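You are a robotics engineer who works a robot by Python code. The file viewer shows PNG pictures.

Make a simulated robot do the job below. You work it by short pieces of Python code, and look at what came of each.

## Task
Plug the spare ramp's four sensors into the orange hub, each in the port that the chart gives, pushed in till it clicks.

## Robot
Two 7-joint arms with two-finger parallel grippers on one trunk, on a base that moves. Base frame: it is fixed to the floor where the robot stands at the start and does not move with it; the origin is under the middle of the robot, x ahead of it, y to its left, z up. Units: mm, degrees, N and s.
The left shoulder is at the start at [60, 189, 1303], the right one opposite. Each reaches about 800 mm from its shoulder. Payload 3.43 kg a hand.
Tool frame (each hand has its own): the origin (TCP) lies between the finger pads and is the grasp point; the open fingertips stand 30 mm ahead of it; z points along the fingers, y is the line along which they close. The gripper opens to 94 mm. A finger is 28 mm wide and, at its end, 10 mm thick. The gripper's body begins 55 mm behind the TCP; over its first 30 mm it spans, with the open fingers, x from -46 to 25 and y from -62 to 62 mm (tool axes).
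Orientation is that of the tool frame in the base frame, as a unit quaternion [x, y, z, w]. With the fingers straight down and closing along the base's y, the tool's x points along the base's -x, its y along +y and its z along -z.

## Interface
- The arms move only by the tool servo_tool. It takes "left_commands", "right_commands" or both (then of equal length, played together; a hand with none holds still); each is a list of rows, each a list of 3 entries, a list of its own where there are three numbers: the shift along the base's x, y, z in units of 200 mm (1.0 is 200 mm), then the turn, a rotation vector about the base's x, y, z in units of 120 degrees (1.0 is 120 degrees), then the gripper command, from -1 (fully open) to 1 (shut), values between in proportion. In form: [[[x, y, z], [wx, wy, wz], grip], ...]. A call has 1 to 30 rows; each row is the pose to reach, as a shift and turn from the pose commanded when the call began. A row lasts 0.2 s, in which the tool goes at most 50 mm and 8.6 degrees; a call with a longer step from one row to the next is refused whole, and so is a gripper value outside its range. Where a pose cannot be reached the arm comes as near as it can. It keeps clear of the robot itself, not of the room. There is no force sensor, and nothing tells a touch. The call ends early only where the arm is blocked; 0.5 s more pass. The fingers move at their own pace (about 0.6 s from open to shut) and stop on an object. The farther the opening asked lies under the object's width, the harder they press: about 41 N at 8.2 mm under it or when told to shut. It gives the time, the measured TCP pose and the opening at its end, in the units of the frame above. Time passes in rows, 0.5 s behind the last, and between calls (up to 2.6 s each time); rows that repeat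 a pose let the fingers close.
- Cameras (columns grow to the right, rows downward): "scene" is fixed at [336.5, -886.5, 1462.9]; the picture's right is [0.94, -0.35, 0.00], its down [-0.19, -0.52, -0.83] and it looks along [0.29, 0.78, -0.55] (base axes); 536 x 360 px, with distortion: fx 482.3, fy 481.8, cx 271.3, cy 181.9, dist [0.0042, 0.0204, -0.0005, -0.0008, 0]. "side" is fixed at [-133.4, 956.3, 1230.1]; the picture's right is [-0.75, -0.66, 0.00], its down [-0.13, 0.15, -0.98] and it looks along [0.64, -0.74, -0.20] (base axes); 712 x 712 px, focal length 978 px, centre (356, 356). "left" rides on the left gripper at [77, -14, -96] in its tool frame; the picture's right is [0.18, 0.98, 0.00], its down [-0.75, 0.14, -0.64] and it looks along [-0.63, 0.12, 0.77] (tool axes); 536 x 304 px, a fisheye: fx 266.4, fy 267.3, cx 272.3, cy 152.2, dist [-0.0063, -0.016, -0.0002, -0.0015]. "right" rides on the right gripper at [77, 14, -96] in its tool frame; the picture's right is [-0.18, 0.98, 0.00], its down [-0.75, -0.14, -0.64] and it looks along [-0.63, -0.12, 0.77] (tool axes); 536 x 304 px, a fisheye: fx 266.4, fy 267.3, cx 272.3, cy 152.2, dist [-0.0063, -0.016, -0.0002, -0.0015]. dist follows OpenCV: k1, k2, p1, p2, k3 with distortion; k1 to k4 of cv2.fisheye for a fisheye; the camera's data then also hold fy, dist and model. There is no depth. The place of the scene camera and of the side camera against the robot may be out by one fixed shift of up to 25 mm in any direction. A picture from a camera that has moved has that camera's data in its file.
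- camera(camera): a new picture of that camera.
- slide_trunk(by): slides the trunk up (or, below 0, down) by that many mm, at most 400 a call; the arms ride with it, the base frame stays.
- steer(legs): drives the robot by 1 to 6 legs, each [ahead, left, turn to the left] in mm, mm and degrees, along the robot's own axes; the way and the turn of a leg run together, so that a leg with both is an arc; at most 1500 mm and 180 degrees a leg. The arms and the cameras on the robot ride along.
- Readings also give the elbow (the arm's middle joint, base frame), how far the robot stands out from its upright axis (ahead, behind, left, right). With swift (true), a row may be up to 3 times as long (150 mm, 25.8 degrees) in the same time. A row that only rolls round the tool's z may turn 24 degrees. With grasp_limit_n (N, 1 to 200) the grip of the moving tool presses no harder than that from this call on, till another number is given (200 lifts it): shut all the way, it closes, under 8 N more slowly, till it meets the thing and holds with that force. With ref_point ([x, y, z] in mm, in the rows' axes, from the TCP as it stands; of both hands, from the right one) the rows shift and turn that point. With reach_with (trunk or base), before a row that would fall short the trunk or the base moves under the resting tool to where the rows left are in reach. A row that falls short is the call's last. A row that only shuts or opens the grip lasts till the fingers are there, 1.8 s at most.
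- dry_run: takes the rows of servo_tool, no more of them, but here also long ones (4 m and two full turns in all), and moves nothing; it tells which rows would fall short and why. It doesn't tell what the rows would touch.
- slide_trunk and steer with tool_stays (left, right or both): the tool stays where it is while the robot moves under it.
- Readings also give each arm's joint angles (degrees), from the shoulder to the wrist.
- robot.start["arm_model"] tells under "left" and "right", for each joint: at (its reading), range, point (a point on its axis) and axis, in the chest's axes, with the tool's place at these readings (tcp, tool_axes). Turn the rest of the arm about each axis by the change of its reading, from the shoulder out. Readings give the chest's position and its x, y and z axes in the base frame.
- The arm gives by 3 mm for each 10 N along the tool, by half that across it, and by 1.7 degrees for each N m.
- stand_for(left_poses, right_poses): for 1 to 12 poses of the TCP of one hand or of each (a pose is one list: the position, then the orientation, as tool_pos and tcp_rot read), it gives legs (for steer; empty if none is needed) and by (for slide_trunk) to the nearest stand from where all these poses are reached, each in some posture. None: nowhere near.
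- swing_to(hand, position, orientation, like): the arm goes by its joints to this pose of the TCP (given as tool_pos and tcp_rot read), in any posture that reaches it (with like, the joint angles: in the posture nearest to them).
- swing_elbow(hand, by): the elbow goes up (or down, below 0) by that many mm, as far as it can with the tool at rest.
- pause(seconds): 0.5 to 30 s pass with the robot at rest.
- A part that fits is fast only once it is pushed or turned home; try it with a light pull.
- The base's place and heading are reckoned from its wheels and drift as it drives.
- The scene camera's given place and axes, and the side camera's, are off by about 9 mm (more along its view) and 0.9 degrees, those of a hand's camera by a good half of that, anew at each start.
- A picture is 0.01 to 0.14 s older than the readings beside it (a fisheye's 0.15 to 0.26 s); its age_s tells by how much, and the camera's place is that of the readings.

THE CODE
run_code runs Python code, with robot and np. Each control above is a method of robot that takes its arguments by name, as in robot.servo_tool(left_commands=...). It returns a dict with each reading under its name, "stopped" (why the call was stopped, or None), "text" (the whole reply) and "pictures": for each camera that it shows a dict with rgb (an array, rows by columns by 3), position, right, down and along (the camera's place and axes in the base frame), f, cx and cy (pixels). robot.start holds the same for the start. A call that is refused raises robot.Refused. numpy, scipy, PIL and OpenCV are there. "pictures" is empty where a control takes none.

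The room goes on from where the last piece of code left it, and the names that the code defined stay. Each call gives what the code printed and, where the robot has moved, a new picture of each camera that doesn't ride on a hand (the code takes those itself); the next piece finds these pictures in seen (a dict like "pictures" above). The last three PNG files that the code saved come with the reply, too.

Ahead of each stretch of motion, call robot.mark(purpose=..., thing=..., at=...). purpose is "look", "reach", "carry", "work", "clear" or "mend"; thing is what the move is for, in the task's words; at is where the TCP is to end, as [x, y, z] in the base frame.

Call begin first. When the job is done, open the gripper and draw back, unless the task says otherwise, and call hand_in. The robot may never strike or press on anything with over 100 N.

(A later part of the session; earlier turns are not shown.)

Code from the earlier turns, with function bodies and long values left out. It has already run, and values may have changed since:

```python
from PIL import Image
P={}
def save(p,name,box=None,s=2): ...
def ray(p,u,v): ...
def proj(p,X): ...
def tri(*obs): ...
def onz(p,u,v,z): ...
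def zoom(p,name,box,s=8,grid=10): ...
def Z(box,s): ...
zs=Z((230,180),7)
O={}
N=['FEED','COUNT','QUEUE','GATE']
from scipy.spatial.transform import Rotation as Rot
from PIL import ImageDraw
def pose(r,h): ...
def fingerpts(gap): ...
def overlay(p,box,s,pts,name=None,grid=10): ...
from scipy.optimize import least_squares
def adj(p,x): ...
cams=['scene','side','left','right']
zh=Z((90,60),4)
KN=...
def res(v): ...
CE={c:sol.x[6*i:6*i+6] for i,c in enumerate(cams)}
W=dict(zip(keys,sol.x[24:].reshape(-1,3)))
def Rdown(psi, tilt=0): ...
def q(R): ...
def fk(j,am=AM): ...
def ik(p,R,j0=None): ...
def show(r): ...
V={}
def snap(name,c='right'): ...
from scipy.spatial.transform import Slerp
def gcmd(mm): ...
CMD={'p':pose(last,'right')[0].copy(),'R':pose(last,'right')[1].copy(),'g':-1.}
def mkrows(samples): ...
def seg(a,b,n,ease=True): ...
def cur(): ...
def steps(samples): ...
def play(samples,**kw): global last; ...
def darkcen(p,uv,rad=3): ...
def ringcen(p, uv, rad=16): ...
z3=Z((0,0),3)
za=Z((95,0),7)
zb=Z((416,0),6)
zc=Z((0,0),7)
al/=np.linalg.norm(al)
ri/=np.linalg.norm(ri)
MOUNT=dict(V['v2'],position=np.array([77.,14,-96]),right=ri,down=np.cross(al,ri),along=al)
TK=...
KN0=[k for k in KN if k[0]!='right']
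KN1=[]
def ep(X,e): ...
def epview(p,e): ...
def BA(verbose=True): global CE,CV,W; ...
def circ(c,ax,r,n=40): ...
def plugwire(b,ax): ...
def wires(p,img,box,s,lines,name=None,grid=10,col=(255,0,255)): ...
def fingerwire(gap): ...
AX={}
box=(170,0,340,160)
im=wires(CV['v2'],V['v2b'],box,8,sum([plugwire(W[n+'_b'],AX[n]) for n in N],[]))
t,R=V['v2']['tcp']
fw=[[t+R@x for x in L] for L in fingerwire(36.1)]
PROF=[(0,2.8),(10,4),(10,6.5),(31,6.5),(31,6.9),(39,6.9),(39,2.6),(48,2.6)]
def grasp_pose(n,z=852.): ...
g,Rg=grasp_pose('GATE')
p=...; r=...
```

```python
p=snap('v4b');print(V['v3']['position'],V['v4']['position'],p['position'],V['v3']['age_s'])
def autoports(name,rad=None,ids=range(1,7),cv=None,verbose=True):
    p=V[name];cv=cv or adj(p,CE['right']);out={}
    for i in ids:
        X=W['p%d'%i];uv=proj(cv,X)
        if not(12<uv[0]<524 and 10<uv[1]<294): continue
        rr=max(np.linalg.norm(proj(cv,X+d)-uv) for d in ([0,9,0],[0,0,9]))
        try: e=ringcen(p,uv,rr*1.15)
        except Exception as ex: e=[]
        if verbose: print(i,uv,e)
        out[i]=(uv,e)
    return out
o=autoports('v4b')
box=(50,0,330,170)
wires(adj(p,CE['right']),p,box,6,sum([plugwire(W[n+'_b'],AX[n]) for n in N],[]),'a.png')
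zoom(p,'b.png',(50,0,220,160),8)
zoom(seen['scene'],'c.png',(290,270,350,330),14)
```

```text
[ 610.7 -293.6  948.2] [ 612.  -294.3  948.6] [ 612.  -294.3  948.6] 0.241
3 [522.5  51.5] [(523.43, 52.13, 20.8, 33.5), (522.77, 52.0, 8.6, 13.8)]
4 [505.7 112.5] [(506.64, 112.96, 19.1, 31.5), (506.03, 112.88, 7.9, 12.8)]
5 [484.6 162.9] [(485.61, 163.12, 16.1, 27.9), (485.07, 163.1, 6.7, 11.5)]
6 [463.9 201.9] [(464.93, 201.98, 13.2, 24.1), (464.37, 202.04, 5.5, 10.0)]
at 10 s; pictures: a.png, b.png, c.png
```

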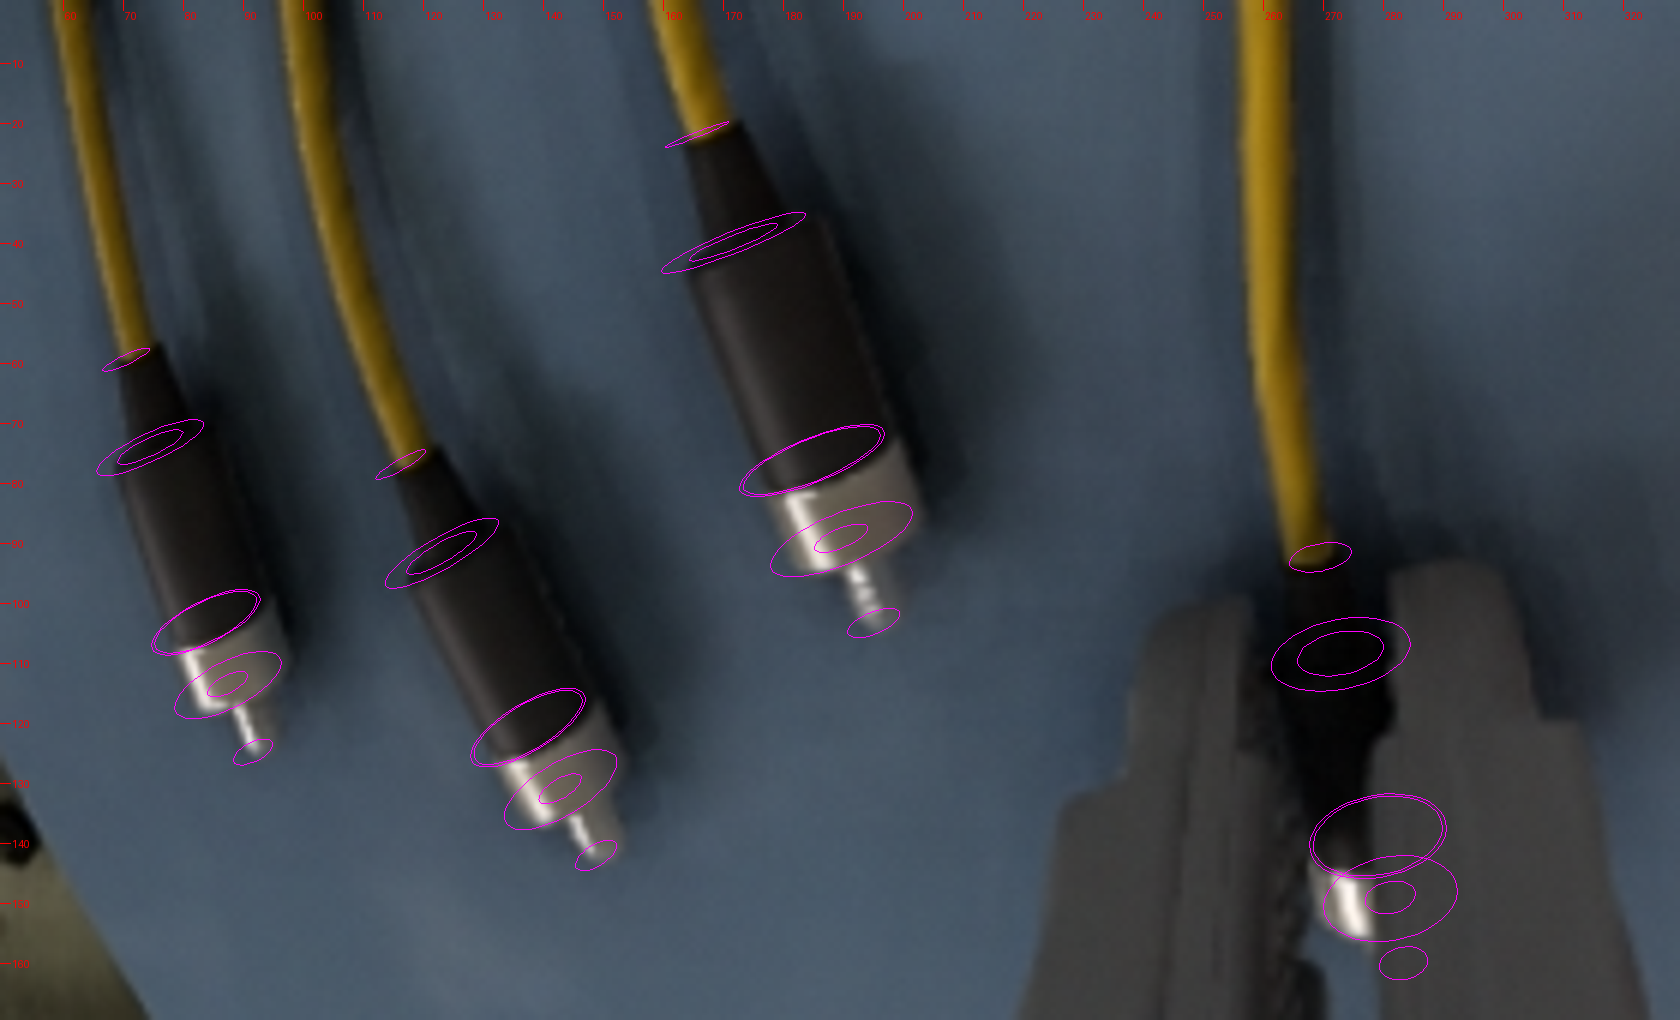

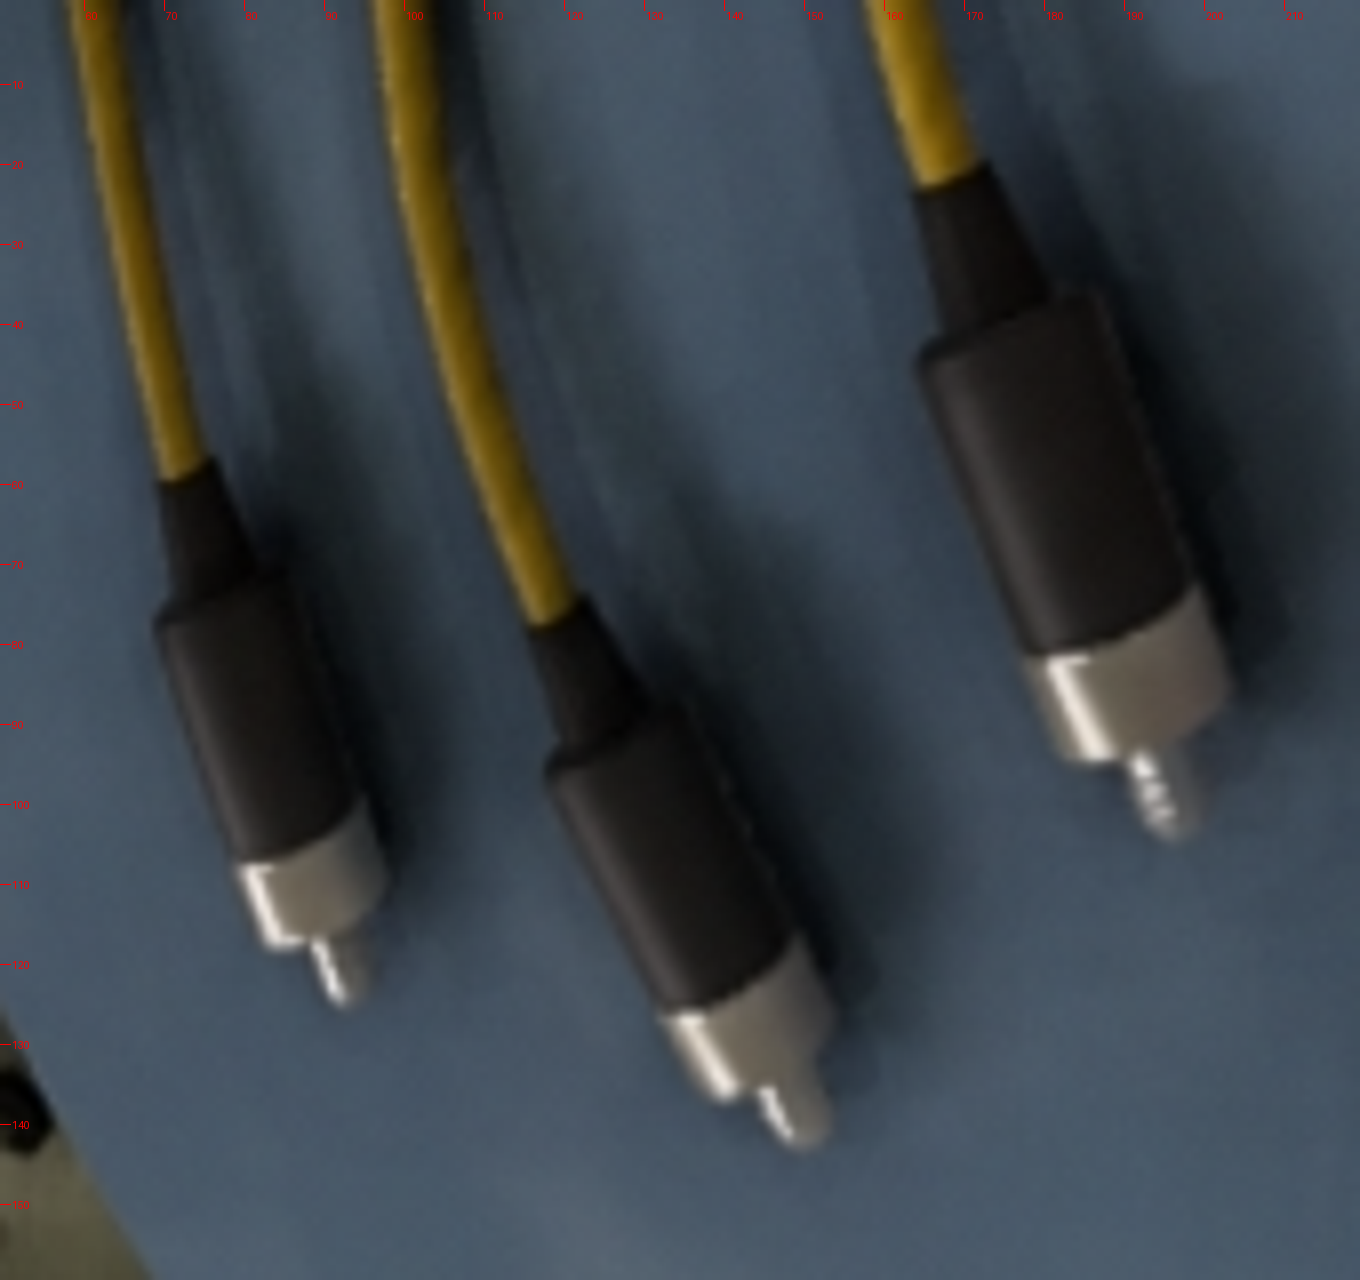

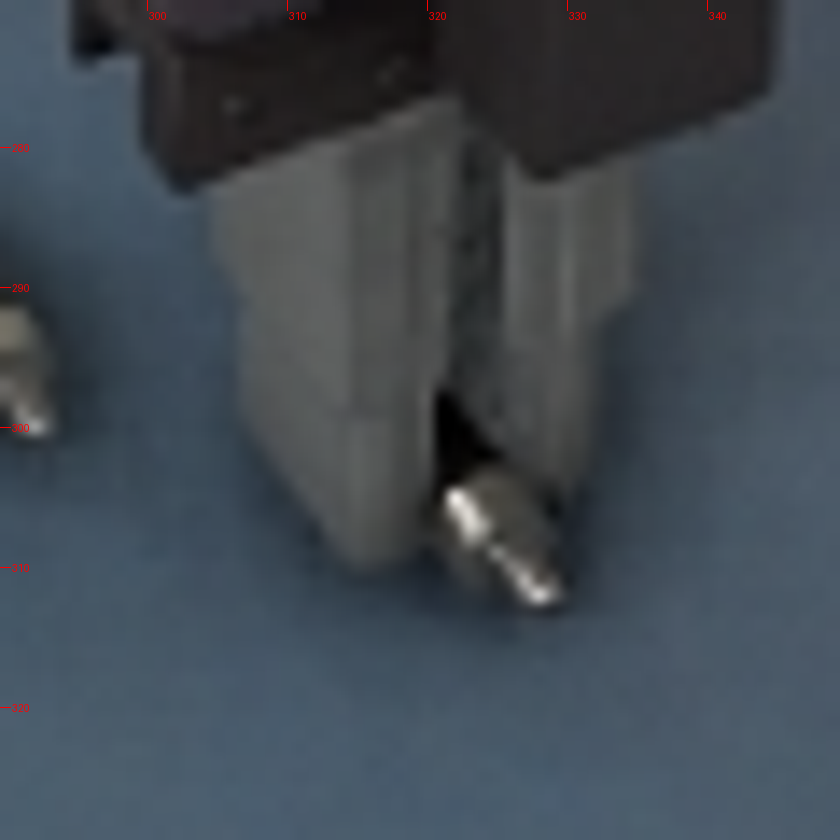

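```python
ze=Z((50,0),8)
for i,(uv,e) in o.items(): O['p%d'%i]['v4b']=e[1][:2]
for k,a in {'FEED_b':(188,469),'COUNT_b':(557,610),'QUEUE_b':(953,175),'FEED_c':(312,872),'COUNT_c':(748,1012),'QUEUE_c':(1127,672),'FEED_t':(346,988),'COUNT_t':(803,1128),'QUEUE_t':(1175,820)}.items(): O[k]['v4b']=ze(*a)
KN1+=[('side',t+R@np.array(x,float),Z((510,290),8)(*uv),1.) for x,uv in [((14,28,30),(183,674)),((14,-18,30),(404,707))] for t,R in [V['v2']['tcp']]]
BA()
def B_(p): return np.array([p['right'],p['down'],p['along']]).T
def toolfromcam(cv):
    m=adj(MOUNT,CE['right']);R=B_(cv)@B_(m).T;return cv['position']-R@m['position'],R
def eul(R,R0): return np.round(np.degrees(Rot.from_matrix(R@R0.T).as_rotvec()),2).tolist()
t,R=toolfromcam(CV['v4b']);print('tool',t,eul(R,CMD['R']),'cmd',CMD['p'])
for k in 'bct': print(k,R.T@(W['GATE_'+k]-t))
def bez(P0,P1,P2,P3,R0,R1,n,g,r0=0.0,r1=1.0):
    sl=Slerp([0,1],Rot.from_matrix([R0,R1]));out=[];P0,P1,P2,P3=[np.array(x,float) for x in(P0,P1,P2,P3)]
    for i in range(1,n+1):
        t=i/n;s=0.6*t+0.4*(3*t*t-2*t**3);u=np.clip((t-r0)/(r1-r0),0,1);u=0.7*u+0.3*(3*u*u-2*u**3)
        out.append(((1-s)**3*P0+3*s*(1-s)**2*P1+3*s*s*(1-s)*P2+s**3*P3,sl(u).as_matrix(),g[i-1] if hasattr(g,'__len__') else g))
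    return out
HUBPSI=0.35
sm=bez(CMD['p'],CMD['p']+[0,0,60],[655,-312,890],[692,-312,888.6],CMD['R'],Rdown(HUBPSI),14,1.,r0=1/14,r1=13/14)
print(steps(sm));print(robot.dry_run(right_commands=mkrows(sm))['text'])
```

```text
cost 39.2 407 epoch [ 4.8 -1.  -0.2] {'scene': [5.33, 13.94, 20.91, 0.14, -0.55, 1.41], 'side': [-0.18, 9.18, 9.42, -0.41, 0.29, -0.37], 'left': [2.22, 2.9, 2.23, -0.55, 0.03, 0.04], 'right': [-0.83, -0.12, -7.71, 0.21, 0.19, -0.03]} sd right [0.72, 0.58, 1.14, 0.18, 0.17, 0.17]
p1 [ 730.7 -239.7  864.4] [0.8 1.  1. ]
p2 [ 730.9 -275.7  864.4] [0.7 0.9 1. ]
p3 [ 731.  -311.6  864.4] [0.7 0.8 1. ]
p4 [ 731.2 -347.6  864.4] [0.7 0.8 1. ]
p5 [ 731.5 -383.6  864.4] [0.7 0.8 1. ]
p6 [ 731.7 -419.6  864.4] [0.7 0.8 1. ]
FEED_b [ 487.9 -312.1  827.3] [1.  0.9 1. ]
COUNT_b [ 518.6 -331.4  827.3] [0.9 0.9 1. ]
QUEUE_b [ 557.8 -307.8  827.4] [0.8 0.8 1. ]
GATE_b [ 604.5 -354.1  826.9] [0.7 0.9 1.1]
FEED_c [ 484.6 -348.1  827.8] [1.  0.9 1. ]
COUNT_c [ 522.7 -367.1  828.1] [0.8 0.8 0.9]
QUEUE_c [ 562.  -343.5  828.1] [0.7 0.8 1. ]
GATE_c [ 607.9 -389.7  827.6] [0.7 0.9 1. ]
hubTR [ 734.5 -448.3  897.3] [1.  1.  1.2]
hubBR [ 733.5 -448.8  820.5] [1.  1.  1.2]
hubTL [ 732.  -210.5  898.7] [1.2 1.5 1.4]
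hubBL [ 732.3 -211.1  820.6] [1.3 1.6 1.2]
hubTRb [ 780.5 -447.2  898.6] [1.1 1.1 1.2]
hubTLb [ 779.  -210.4  898. ] [1.4 1.7 1.5]
FEED_t [ 483.3 -359.3  828.3] [1.  0.9 1.1]
sG [822.1  -9.6 845.4] [1.7 1.8 1.7]
sQ [821.   90.5 846.1] [1.8 2.1 1.8]
sC [819.7 190.1 846.1] [2.  2.3 1.9]
sF [819.1 288.2 845.9] [2.7 2.8 2.1]
tabL [421.6 385.8 819. ] [2.8 2.6 1.9]
COUNT_t [ 523.6 -378.2  828.2] [0.8 0.9 1. ]
QUEUE_t [ 562.8 -355.   828.4] [0.8 0.8 1.1]
GATE_t [ 608.8 -400.9  827.7] [0.8 0.9 1.2]
l1 [-0.01, 0.06, -0.02, -0.02, -0.05, -0.04]
left [0.09, 0.02, 0.09, -0.04, 0.05, 0.05]
right [0.11, 0.23, 0.15, -0.06, 0.01, 0.01]
v1 [-0.23, 0.28, -0.16, -0.08, 0.04, 0.12]
v2 [0.02, -0.28, -0.05, 0.06, -0.0, -0.03]
v4b [-0.29, 0.23, -0.32, 0.04, -0.09, -0.12]
tool [ 604.5 -372.5  853.3] [-0.16, 0.43, 0.3] cmd [ 605.9 -372.1  852. ]
b [18.4  2.  26.3]
c [-17.4   2.   25.7]
t [-28.6   1.7  25.7]
(np.float64(11.828539045863373), np.float64(8.125986281572152))
every row is in reach
at 10 s; pictures: scene, side
```

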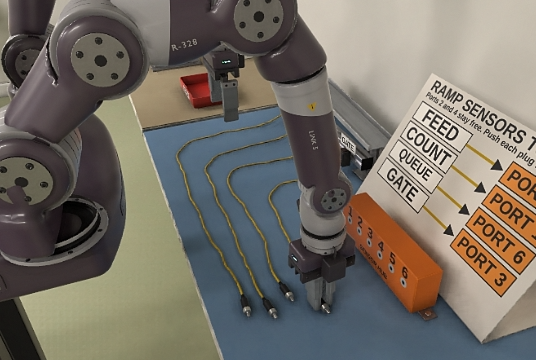

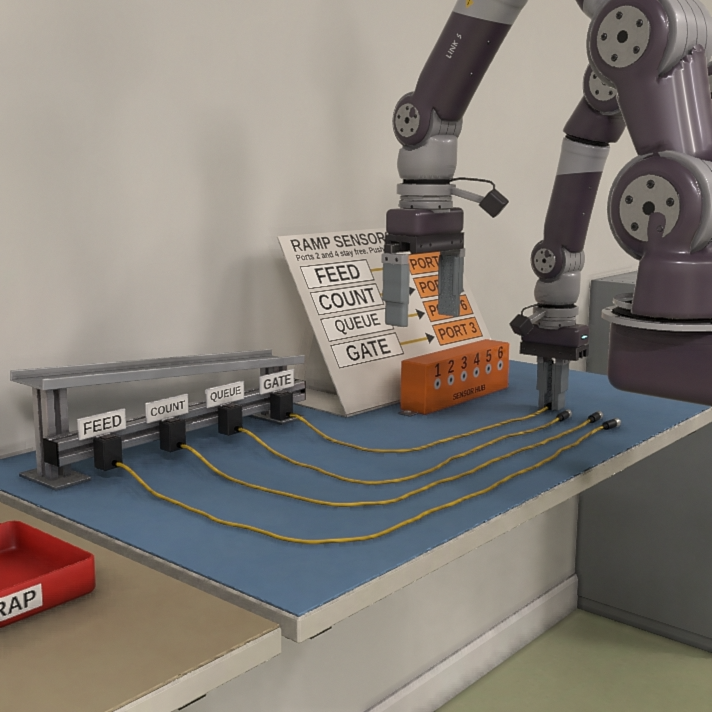

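```python
robot.mark(purpose='carry',thing='GATE sensor plug to port 3',at=[692,-312,888.6])
r=play(sm)
```

```text
stopped None t 13.4 tcp [ 691.3 -311.5  888.5] err [-0.7  0.5 -0.1] rot err [0.0, -0.23, 0.11] gap 11.7 J [-2.7, 47.6, 17.7, 83.8, -0.2, 30.4, 2.4]
at 13 s; pictures: scene, side
```

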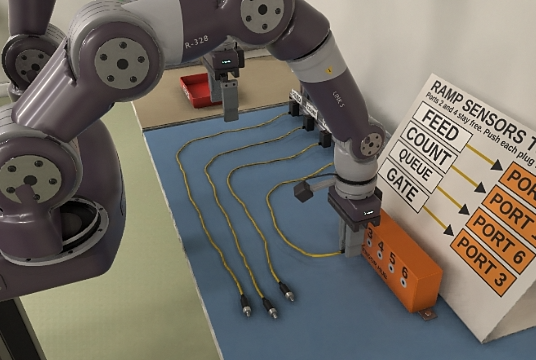

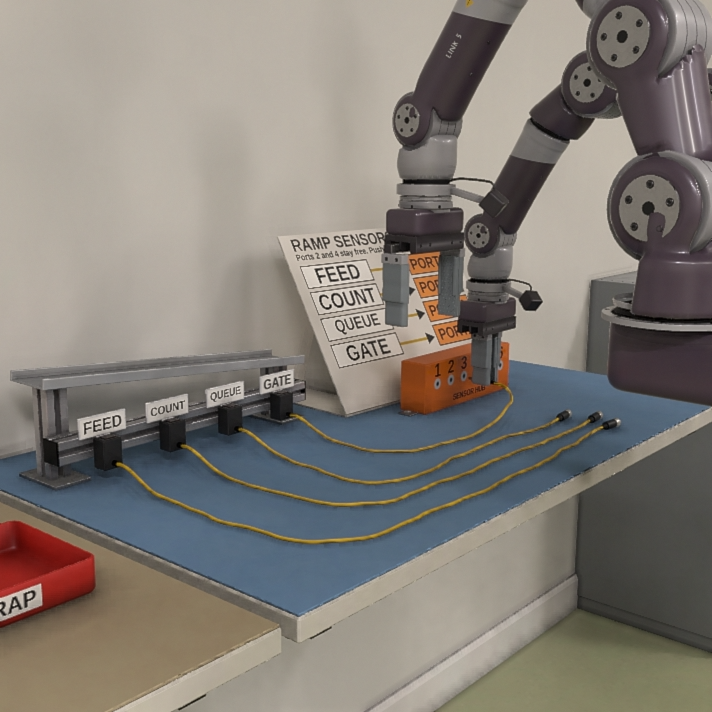

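```python
p=snap('v5');save(p,'a.png',s=3)
o=autoports('v5')
ps=snap('s5','scene');pd=snap('d5','side')
zoom(ps,'b.png',(320,190,420,290),10)
zoom(pd,'c.png',(420,335,530,415),10)
```

```text
1 [389.6 157.5] [(389.83, 159.03, 16.6, 23.5), (389.81, 158.45, 6.8, 9.8)]
2 [338.3 165.3] [(339.38, 166.85, 17.5, 24.6), (339.07, 166.29, 7.3, 10.5)]
3 [284.1 172.8] [(289.04, 171.93, 18.9, 33.0), (277.0, 175.61, 5.2, 11.4)]
4 [231.6 179.6] [(228.58, 175.69, 16.7, 27.2), (223.29, 184.34, 1.7, 3.0)]
5 [184.4 185.1] [(186.92, 186.73, 14.6, 22.2), (186.72, 186.13, 6.0, 9.2)]
6 [144.3 189.4] [(146.82, 191.0, 12.6, 19.9), (146.69, 190.46, 5.1, 8.5)]
at 13 s; pictures: a.png, b.png, c.png
```

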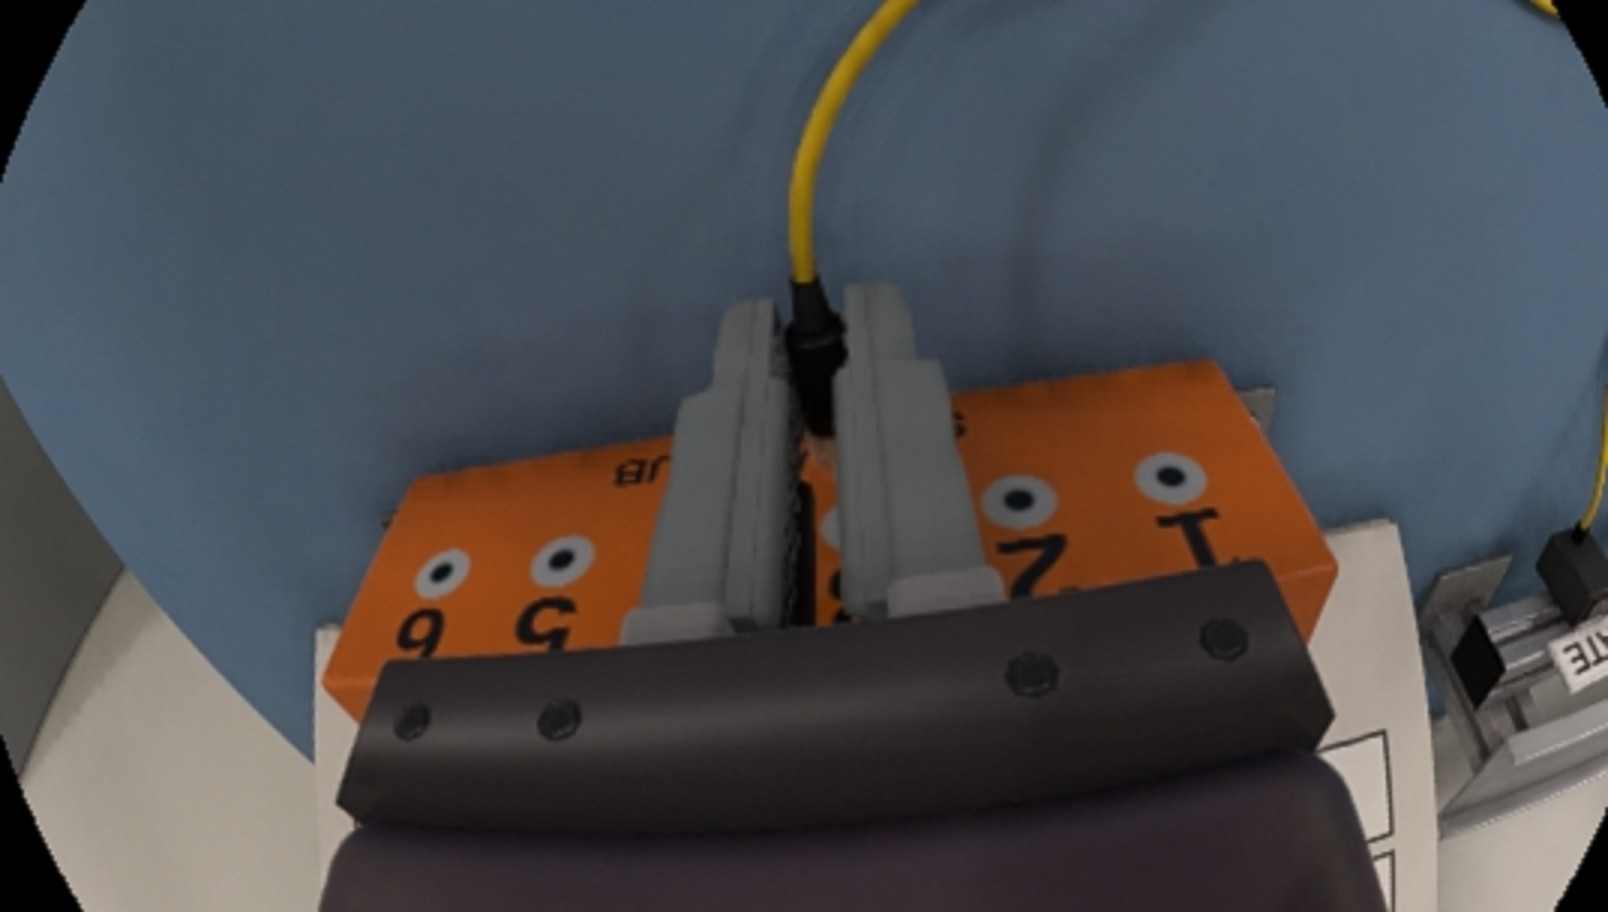

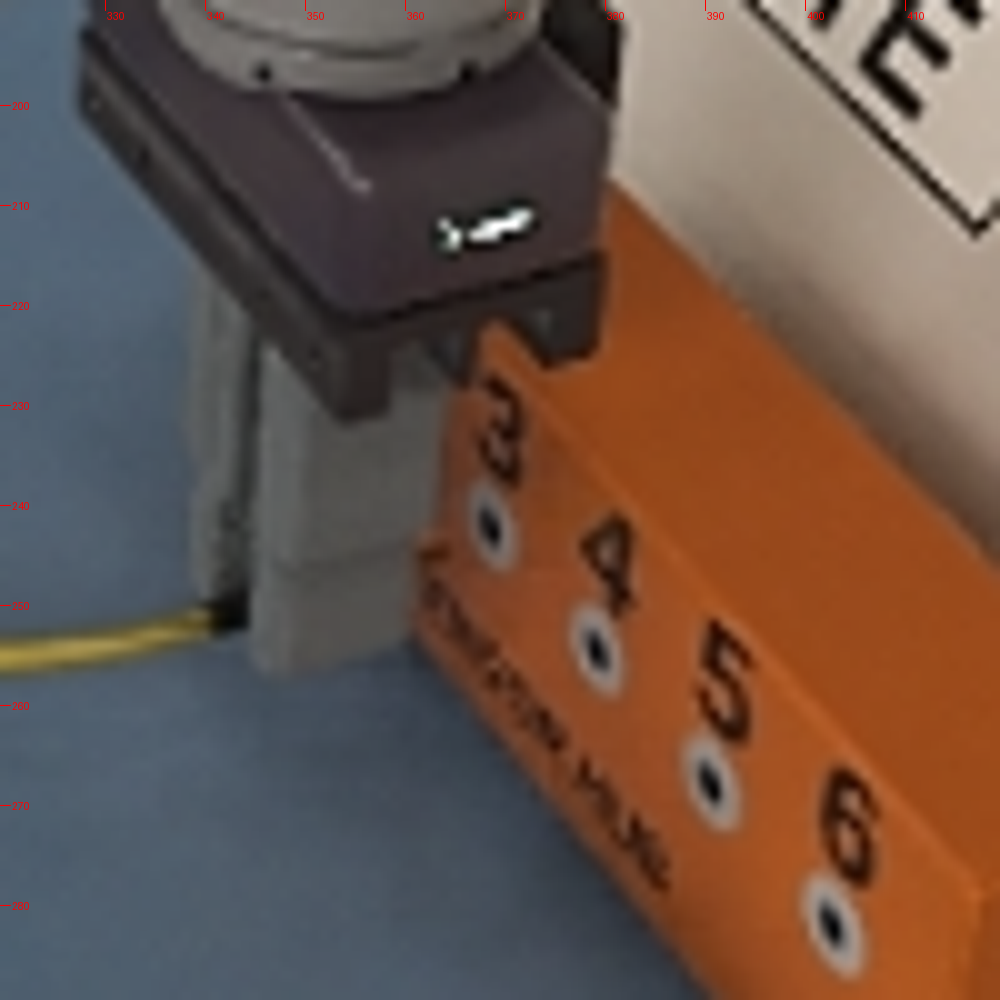

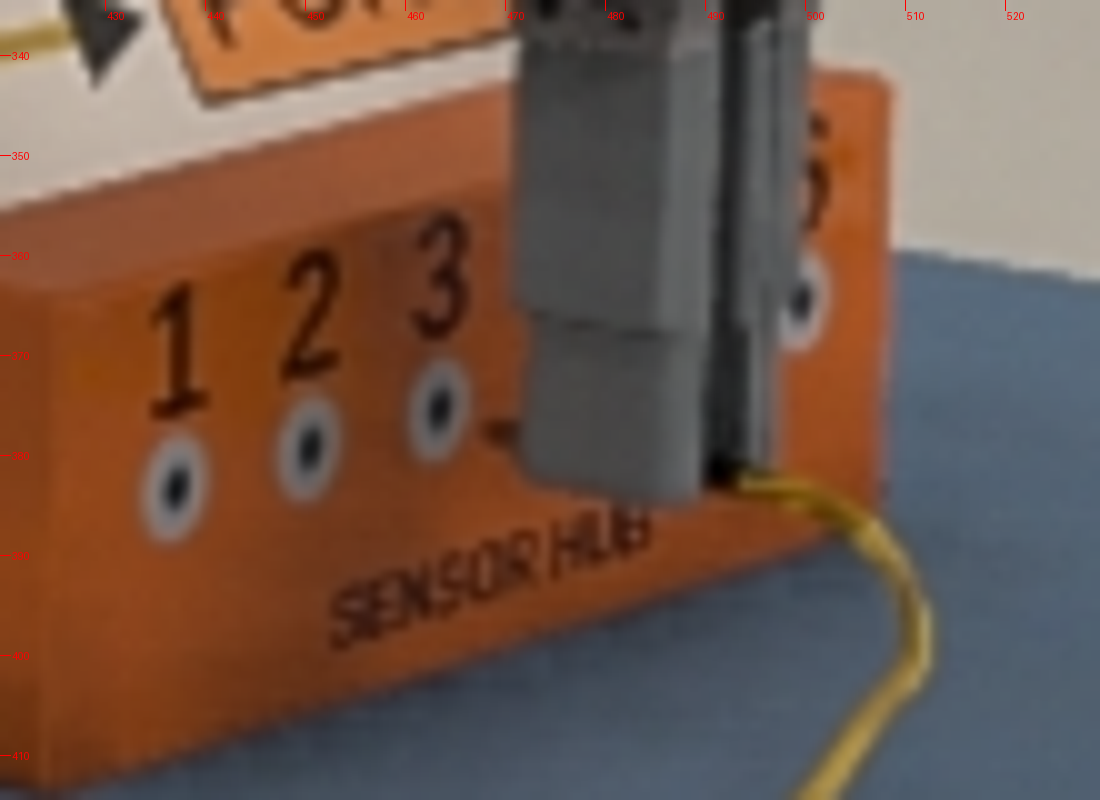

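```python
for i in (1,2,5,6): O['p%d'%i]['v5']=o[i][1][1][:2]
O['hubBL']['v5']=z3(1213,361);O['hubBR']['v5']=z3(414,480);O['hubTR']['v5']=z3(323,683);O['hubTL']['v5']=z3(1337,567);O['sG']['v5']=z3(1586,526)
BA(False)
for i in range(1,7): print(W['p%d'%i])
t4,R4=toolfromcam(CV['v4b']);zt=(R4.T@(W['GATE_t']-t4))[2];xt=(R4.T@(W['GATE_t']-t4))[0]-1
t,R=toolfromcam(CV['v5']);print('tool',t,eul(R,CMD['R']),'cmd',CMD['p'],'tip in tool',xt,zt)
tip=t+R@[xt,0,zt];print('tip',tip,'port',W['p3'],'diff',np.round(W['p3']-tip,2).tolist())
b=t+R@[xt+48,0,zt];ax=R@[-1,0,0]
box=(240,80,330,200)
wires(CV['v5'],V['v5'],box,10,plugwire(b,ax)+[circ(W['p3']+[.5,0,0],np.array([1.,0,0]),7.5),circ(W['p3'],np.array([1.,0,0]),3.1)],'a.png')
fw=[[t+R@x for x in L] for L in fingerwire(11.7)]
wires(CV['side'],V['d5'],(450,355,510,395),20,[circ(b+ax*s,ax,r_) for s,r_ in [(0,2.8),(48,2.6)]]+[circ(W['p3'],np.array([1.,0,0]),3.1)]+fw,'b.png')
wires(CV['scene'],V['s5'],(330,225,390,265),20,[circ(b+ax*s,ax,r_) for s,r_ in [(0,2.8),(48,2.6)]]+[circ(W['p3'],np.array([1.,0,0]),3.1)]+fw,'c.png')
```

```text
cost 42.5 431 epoch [ 4.4 -0.5 -0.1] {'scene': [5.28, 12.8, 19.83, 0.12, -0.55, 1.4], 'side': [-0.03, 10.72, 6.92, -0.33, 0.24, -0.33], 'left': [3.21, 2.74, 1.91, -0.64, -0.0, 0.01], 'right': [-0.56, -0.26, -8.93, 0.14, 0.11, 0.02]} sd right [0.6, 0.55, 0.98, 0.17, 0.14, 0.14]
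[ 731.2 -239.1  864.8]
[ 731.4 -275.   864.8]
[ 731.6 -311.   864.8]
[ 731.8 -347.   864.8]
[ 732.  -383.1  864.8]
[ 732.2 -419.1  864.8]
tool [ 690.9 -311.8  888.3] [-0.07, -0.23, 0.02] cmd [ 692.  -312.   888.6] tip in tool -29.17137511482314 25.011704210706366
tip [ 720.2 -311.7  863.4] port [ 731.6 -311.   864.8] diff [11.38, 0.65, 1.43]
at 13 s; pictures: a.png, b.png, c.png
```

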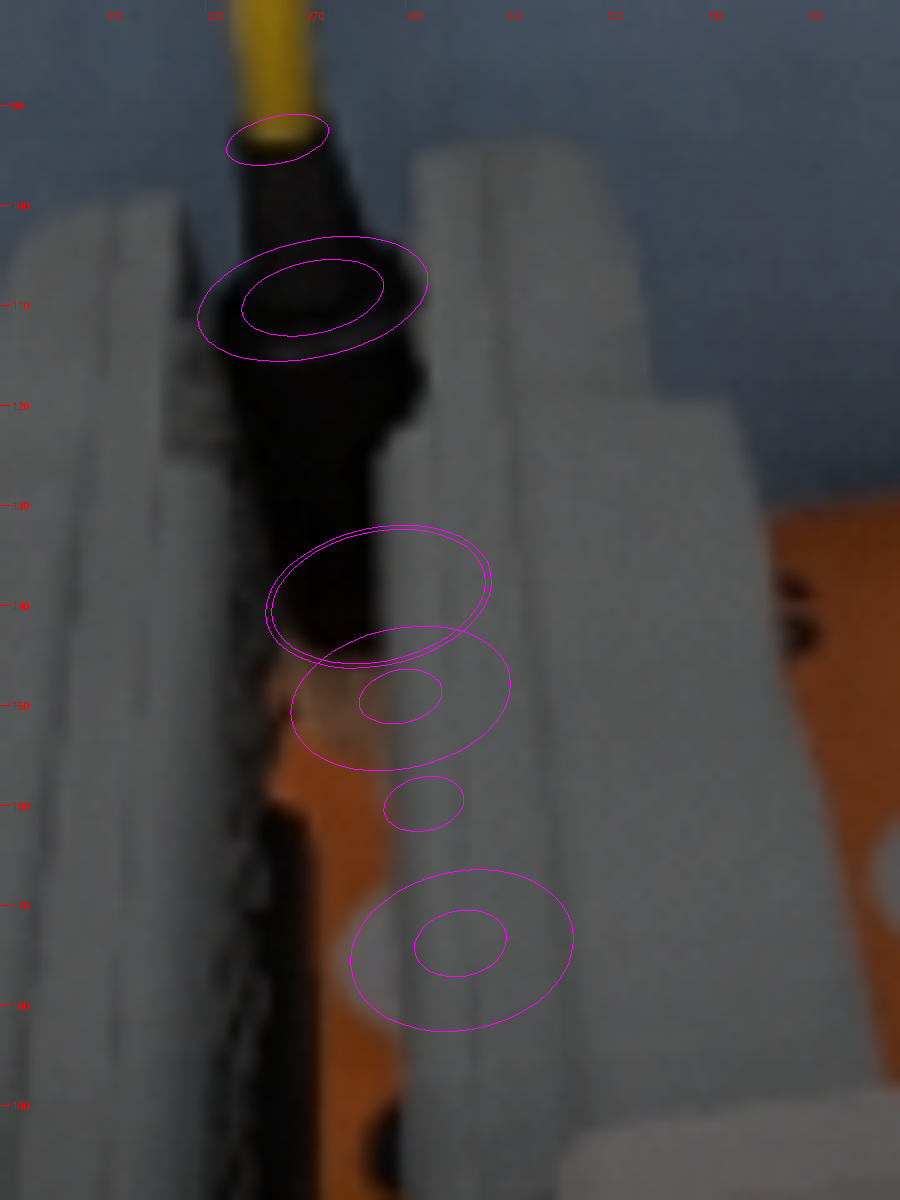

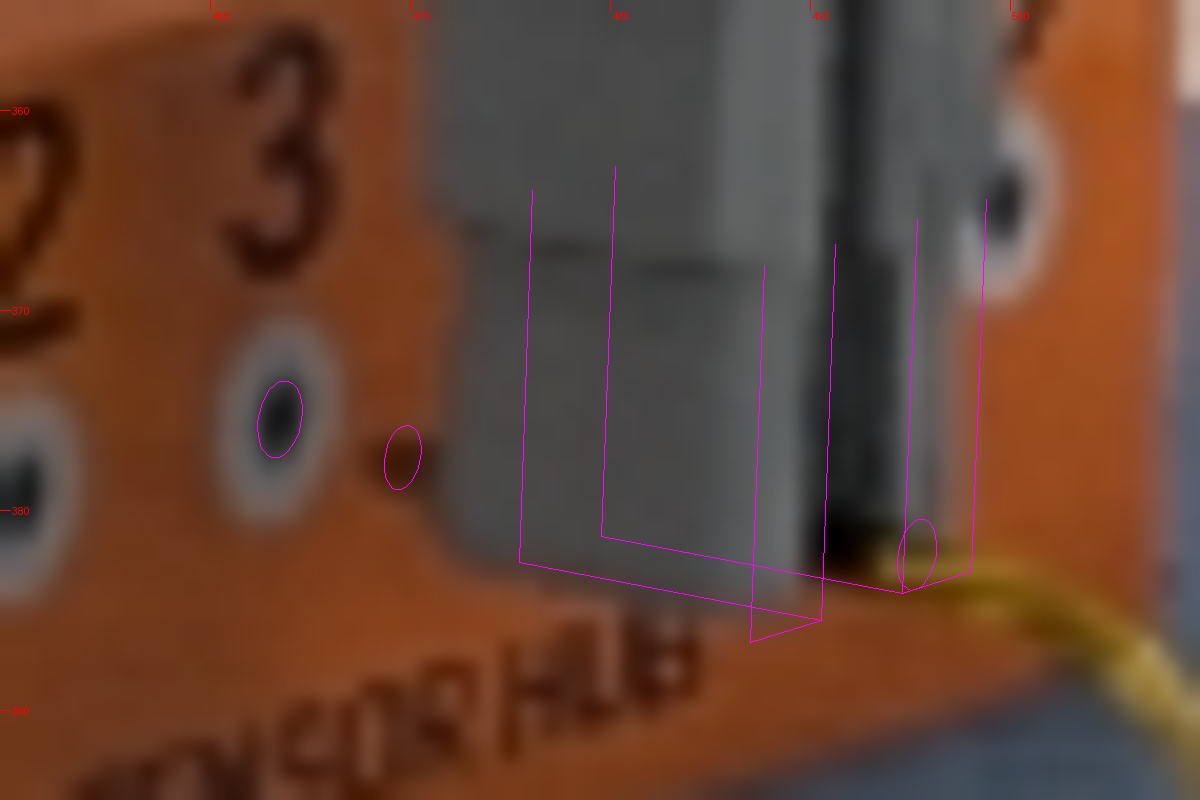

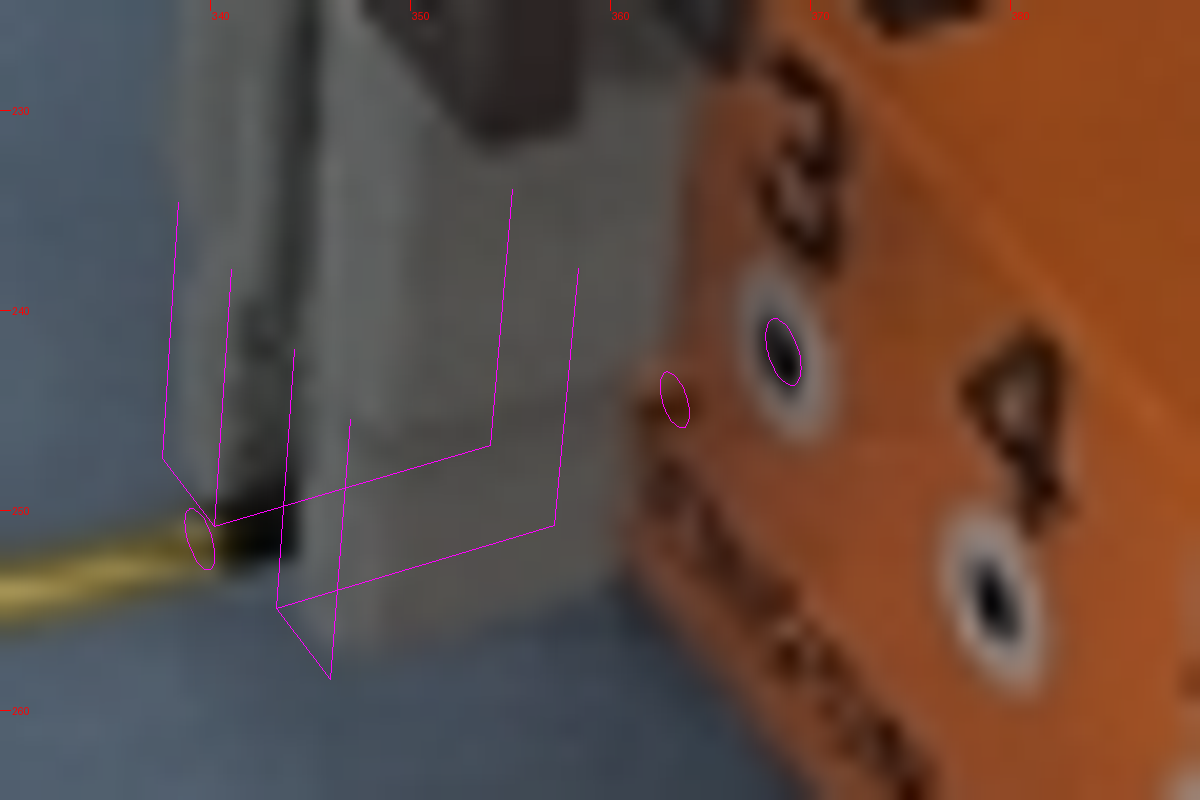

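```python
Rh=Rdown(HUBPSI);HX=np.array([np.cos(np.radians(HUBPSI)),np.sin(np.radians(HUBPSI)),0])
base=CMD['p']+[0,0.6,1.5]
robot.mark(purpose='work',thing='GATE sensor plug into port 3',at=(base+HX*22).tolist())
r=play([(base+HX*s,Rh,1.) for s in (3,6,9,12,15)])
```

```text
stopped None t 14.6 tcp [ 703.  -311.   891.4] err [-4.   0.3  1.3] rot err [-0.11, 0.11, -0.01] gap 11.7 J [-2.7, 49.7, 16.2, 80.6, -0.2, 33.5, 2.4]
at 15 s; pictures: scene, side
```

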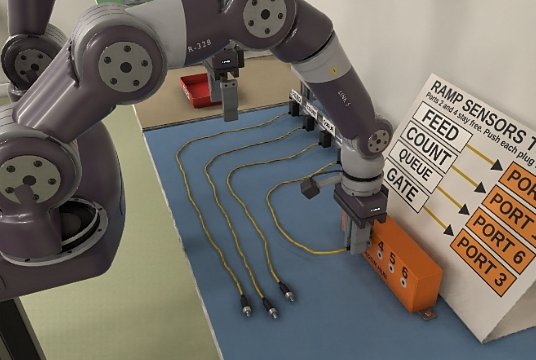

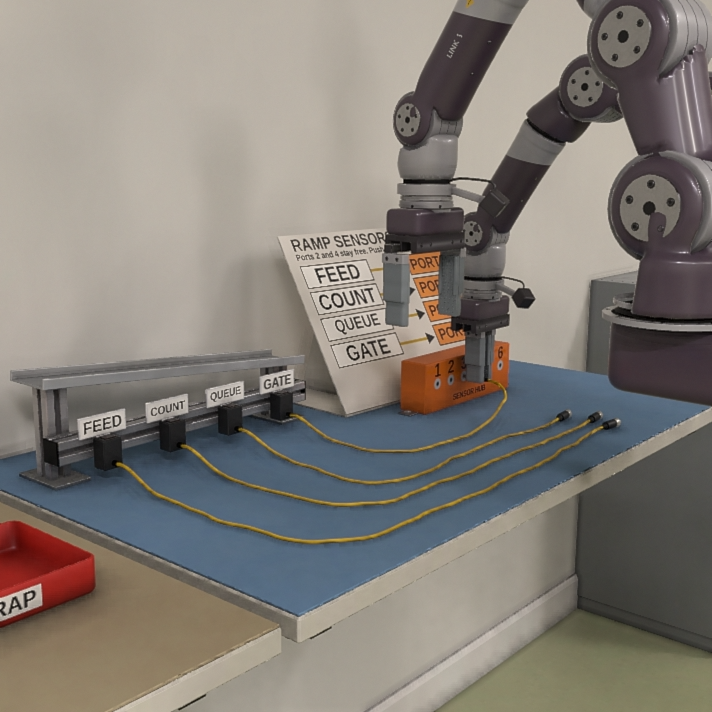

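```python
def pnp(name,ids,extra=()):
    p=V[name];o=autoports(name,ids=ids,verbose=False);obs=[]
    for i,(uv,e) in o.items():
        if len(e)==2 and np.hypot(e[0][0]-e[1][0],e[0][1]-e[1][1])<1.2 and 2.1<e[0][3]/e[1][3]<2.8: obs.append((i,W['p%d'%i],np.array(e[1][:2])))
    f=lambda x:np.r_[np.concatenate([(proj(adj(p,CE['right']+x),X)-uv)/.2 for i,X,uv in obs]+[(proj(adj(p,CE['right']+x),X)-uv)/.7 for X,uv in extra]),x[:3]/.7,x[3:]/.17]
    s=least_squares(f,np.zeros(6));cv=adj(p,CE['right']+s.x);CV[name]=cv;t,R=toolfromcam(cv)
    print('ports',[o_[0] for o_ in obs],'cost',round(s.cost,1),'tool',np.round(t,2).tolist(),'minus cmd',np.round(t-CMD['p'],2).tolist(),'rot',eul(R,CMD['R']))
    return t,R,obs
def look(tag,ids,port):
    p=snap('v'+tag);ps=snap('s'+tag,'scene');pd=snap('d'+tag,'side')
    t,R,obs=pnp('v'+tag,ids)
    u,v=proj(CV['side'],W['p%d'%port]).astype(int);a=zoom(pd,None,(u-20,v-20,u+45,v+20),14)
    u,v=proj(CV['scene'],W['p%d'%port]).astype(int);b=zoom(ps,None,(u-40,v-18,u+25,v+22),14)
    c=zoom(p,None,(215,75,335,195),9)
    im=Image.new('RGB',(910+1080,1120));im.paste(a,(0,0));im.paste(b,(0,560));im.paste(c,(910,0));im.save('a.png')
    return t,R
t,R=look('6',(1,2,5,6),3);tip=t+R@[xt,0,zt];print('port-tip',np.round(W['p3']-tip,2).tolist())
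```

```text
ports [1, 2, 5, 6] cost 1.5 tool [702.77, -311.13, 890.61] minus cmd [-4.23, 0.18, 0.51] rot [-0.04, 0.03, -0.03]
port-tip [-0.34, -0.04, -0.77]
at 15 s; pictures: a.png
```

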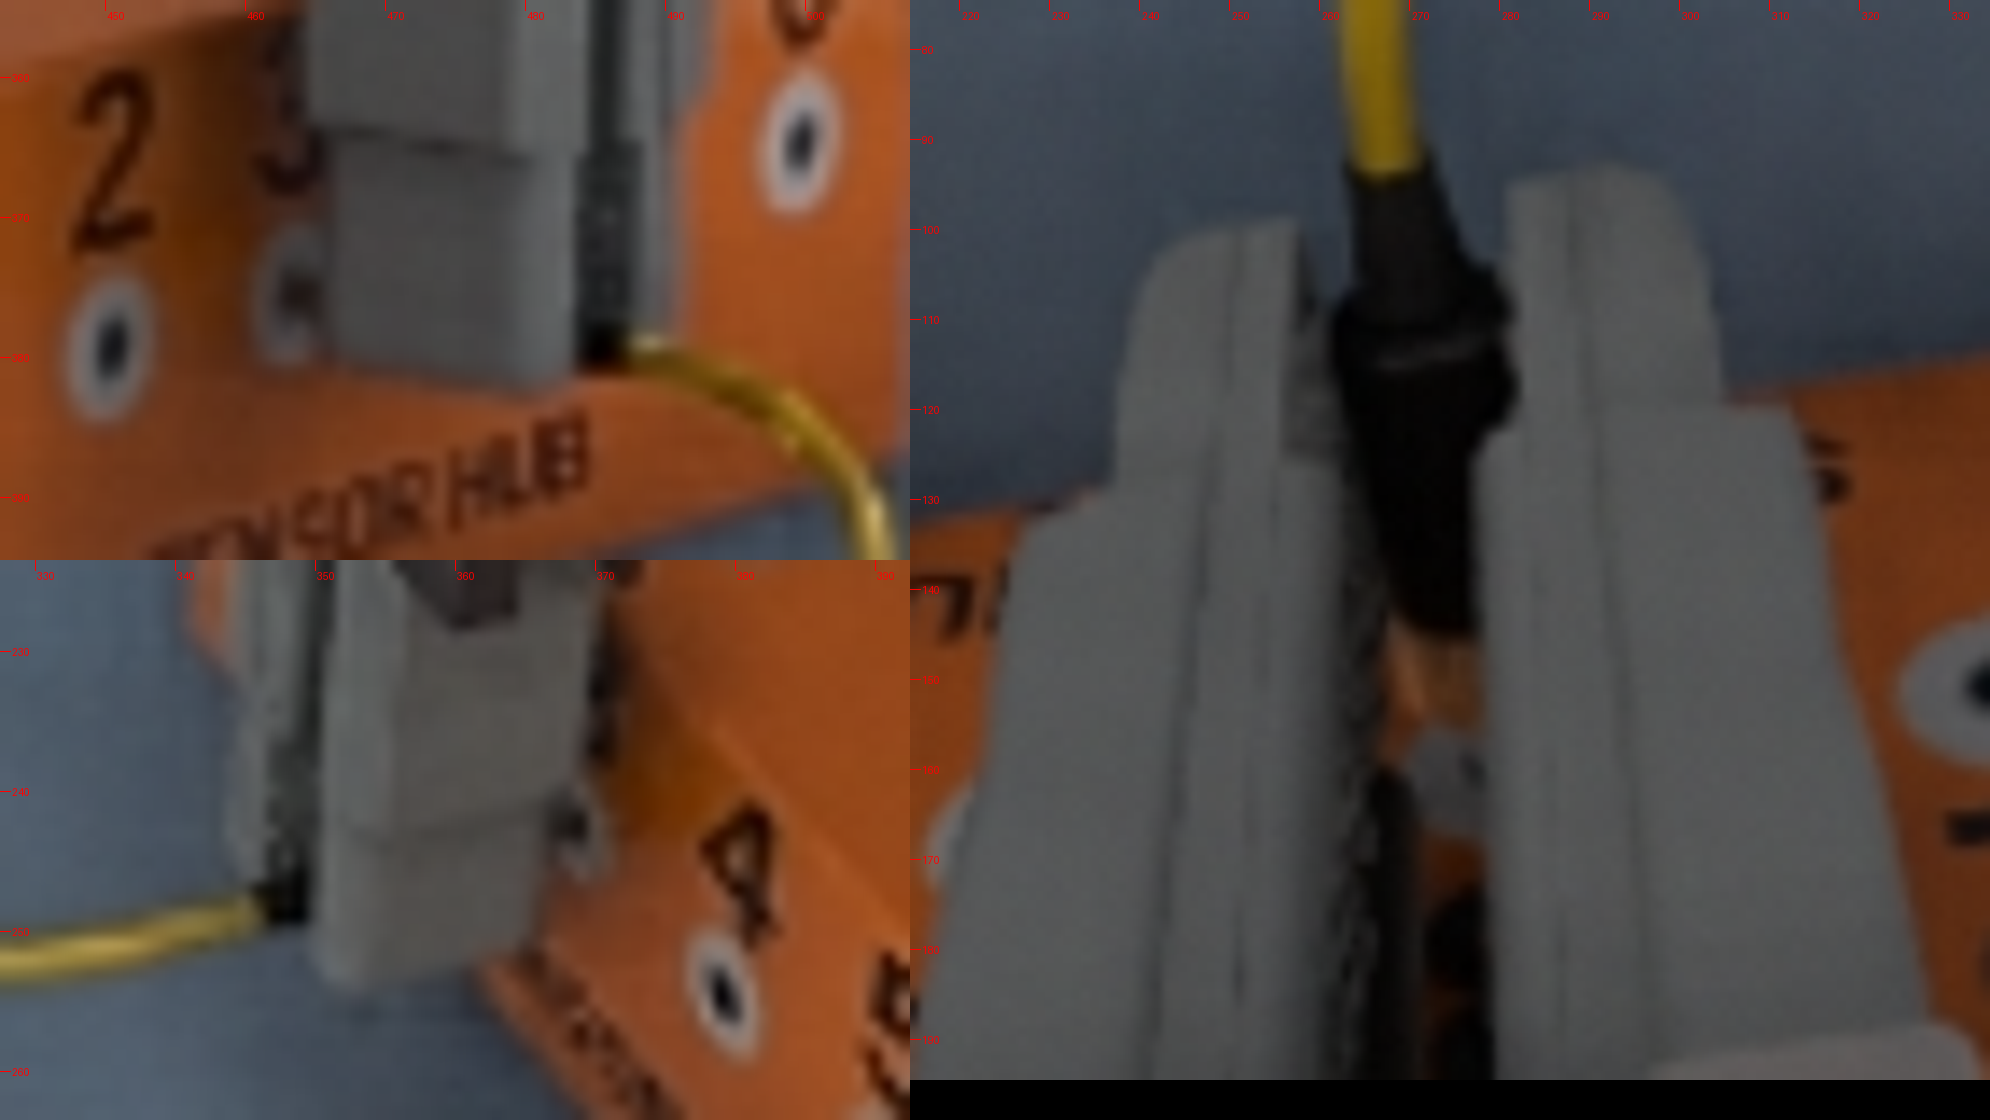

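```python
def bright(p,g=0.55,k=1.0):
    return (255*np.clip(k*(p['rgb']/255.),0,1)**g).astype(np.uint8)
ex=np.array([1.,0,0])
b=t+R@[xt+48,0,zt];ax=R@[-1,0,0]
box=(255,130,305,180)
a1=zoom(bright(V['v6'],.8,2.2),None,box,18)
a2=wires(CV['v6'],bright(V['v6'],.8,2.2),box,18,plugwire(b,ax)[3:]);wires(CV['v6'],a2,box,18,[circ(W['p3']+[.5,0,0],ex,8.1),circ(W['p3'],ex,3.4)],col=(0,255,0))
im=Image.new('RGB',(1800,900));im.paste(a1,(0,0));im.paste(a2,(900,0));im.save('a.png')
def avg(c,n=6):
    return np.mean([robot.camera(camera=c)['pictures'][c]['rgb'].astype(float) for _ in range(n)],0).round().astype(np.uint8)
sd6=avg('side');sc6=avg('scene')
im=Image.new('RGB',(1800,1200))
for j,(cv,A,B,box) in enumerate([(CV['side'],P['side']['rgb'],sd6,(449,366,479,386)),(CV['scene'],P['scene']['rgb'],sc6,(353,232,383,252))]):
    for i,I in enumerate((A,B)):
        a=wires(cv,bright({'rgb':I},.9,1.5),box,30,[circ(W['p3'],ex,3.4)]+([circ(b+ax*48,ax,2.6)] if i else []),col=(0,255,0));im.paste(a,(900*i,600*j))
im.save('b.png')
```

```text
at 15 s; pictures: a.png, b.png
```

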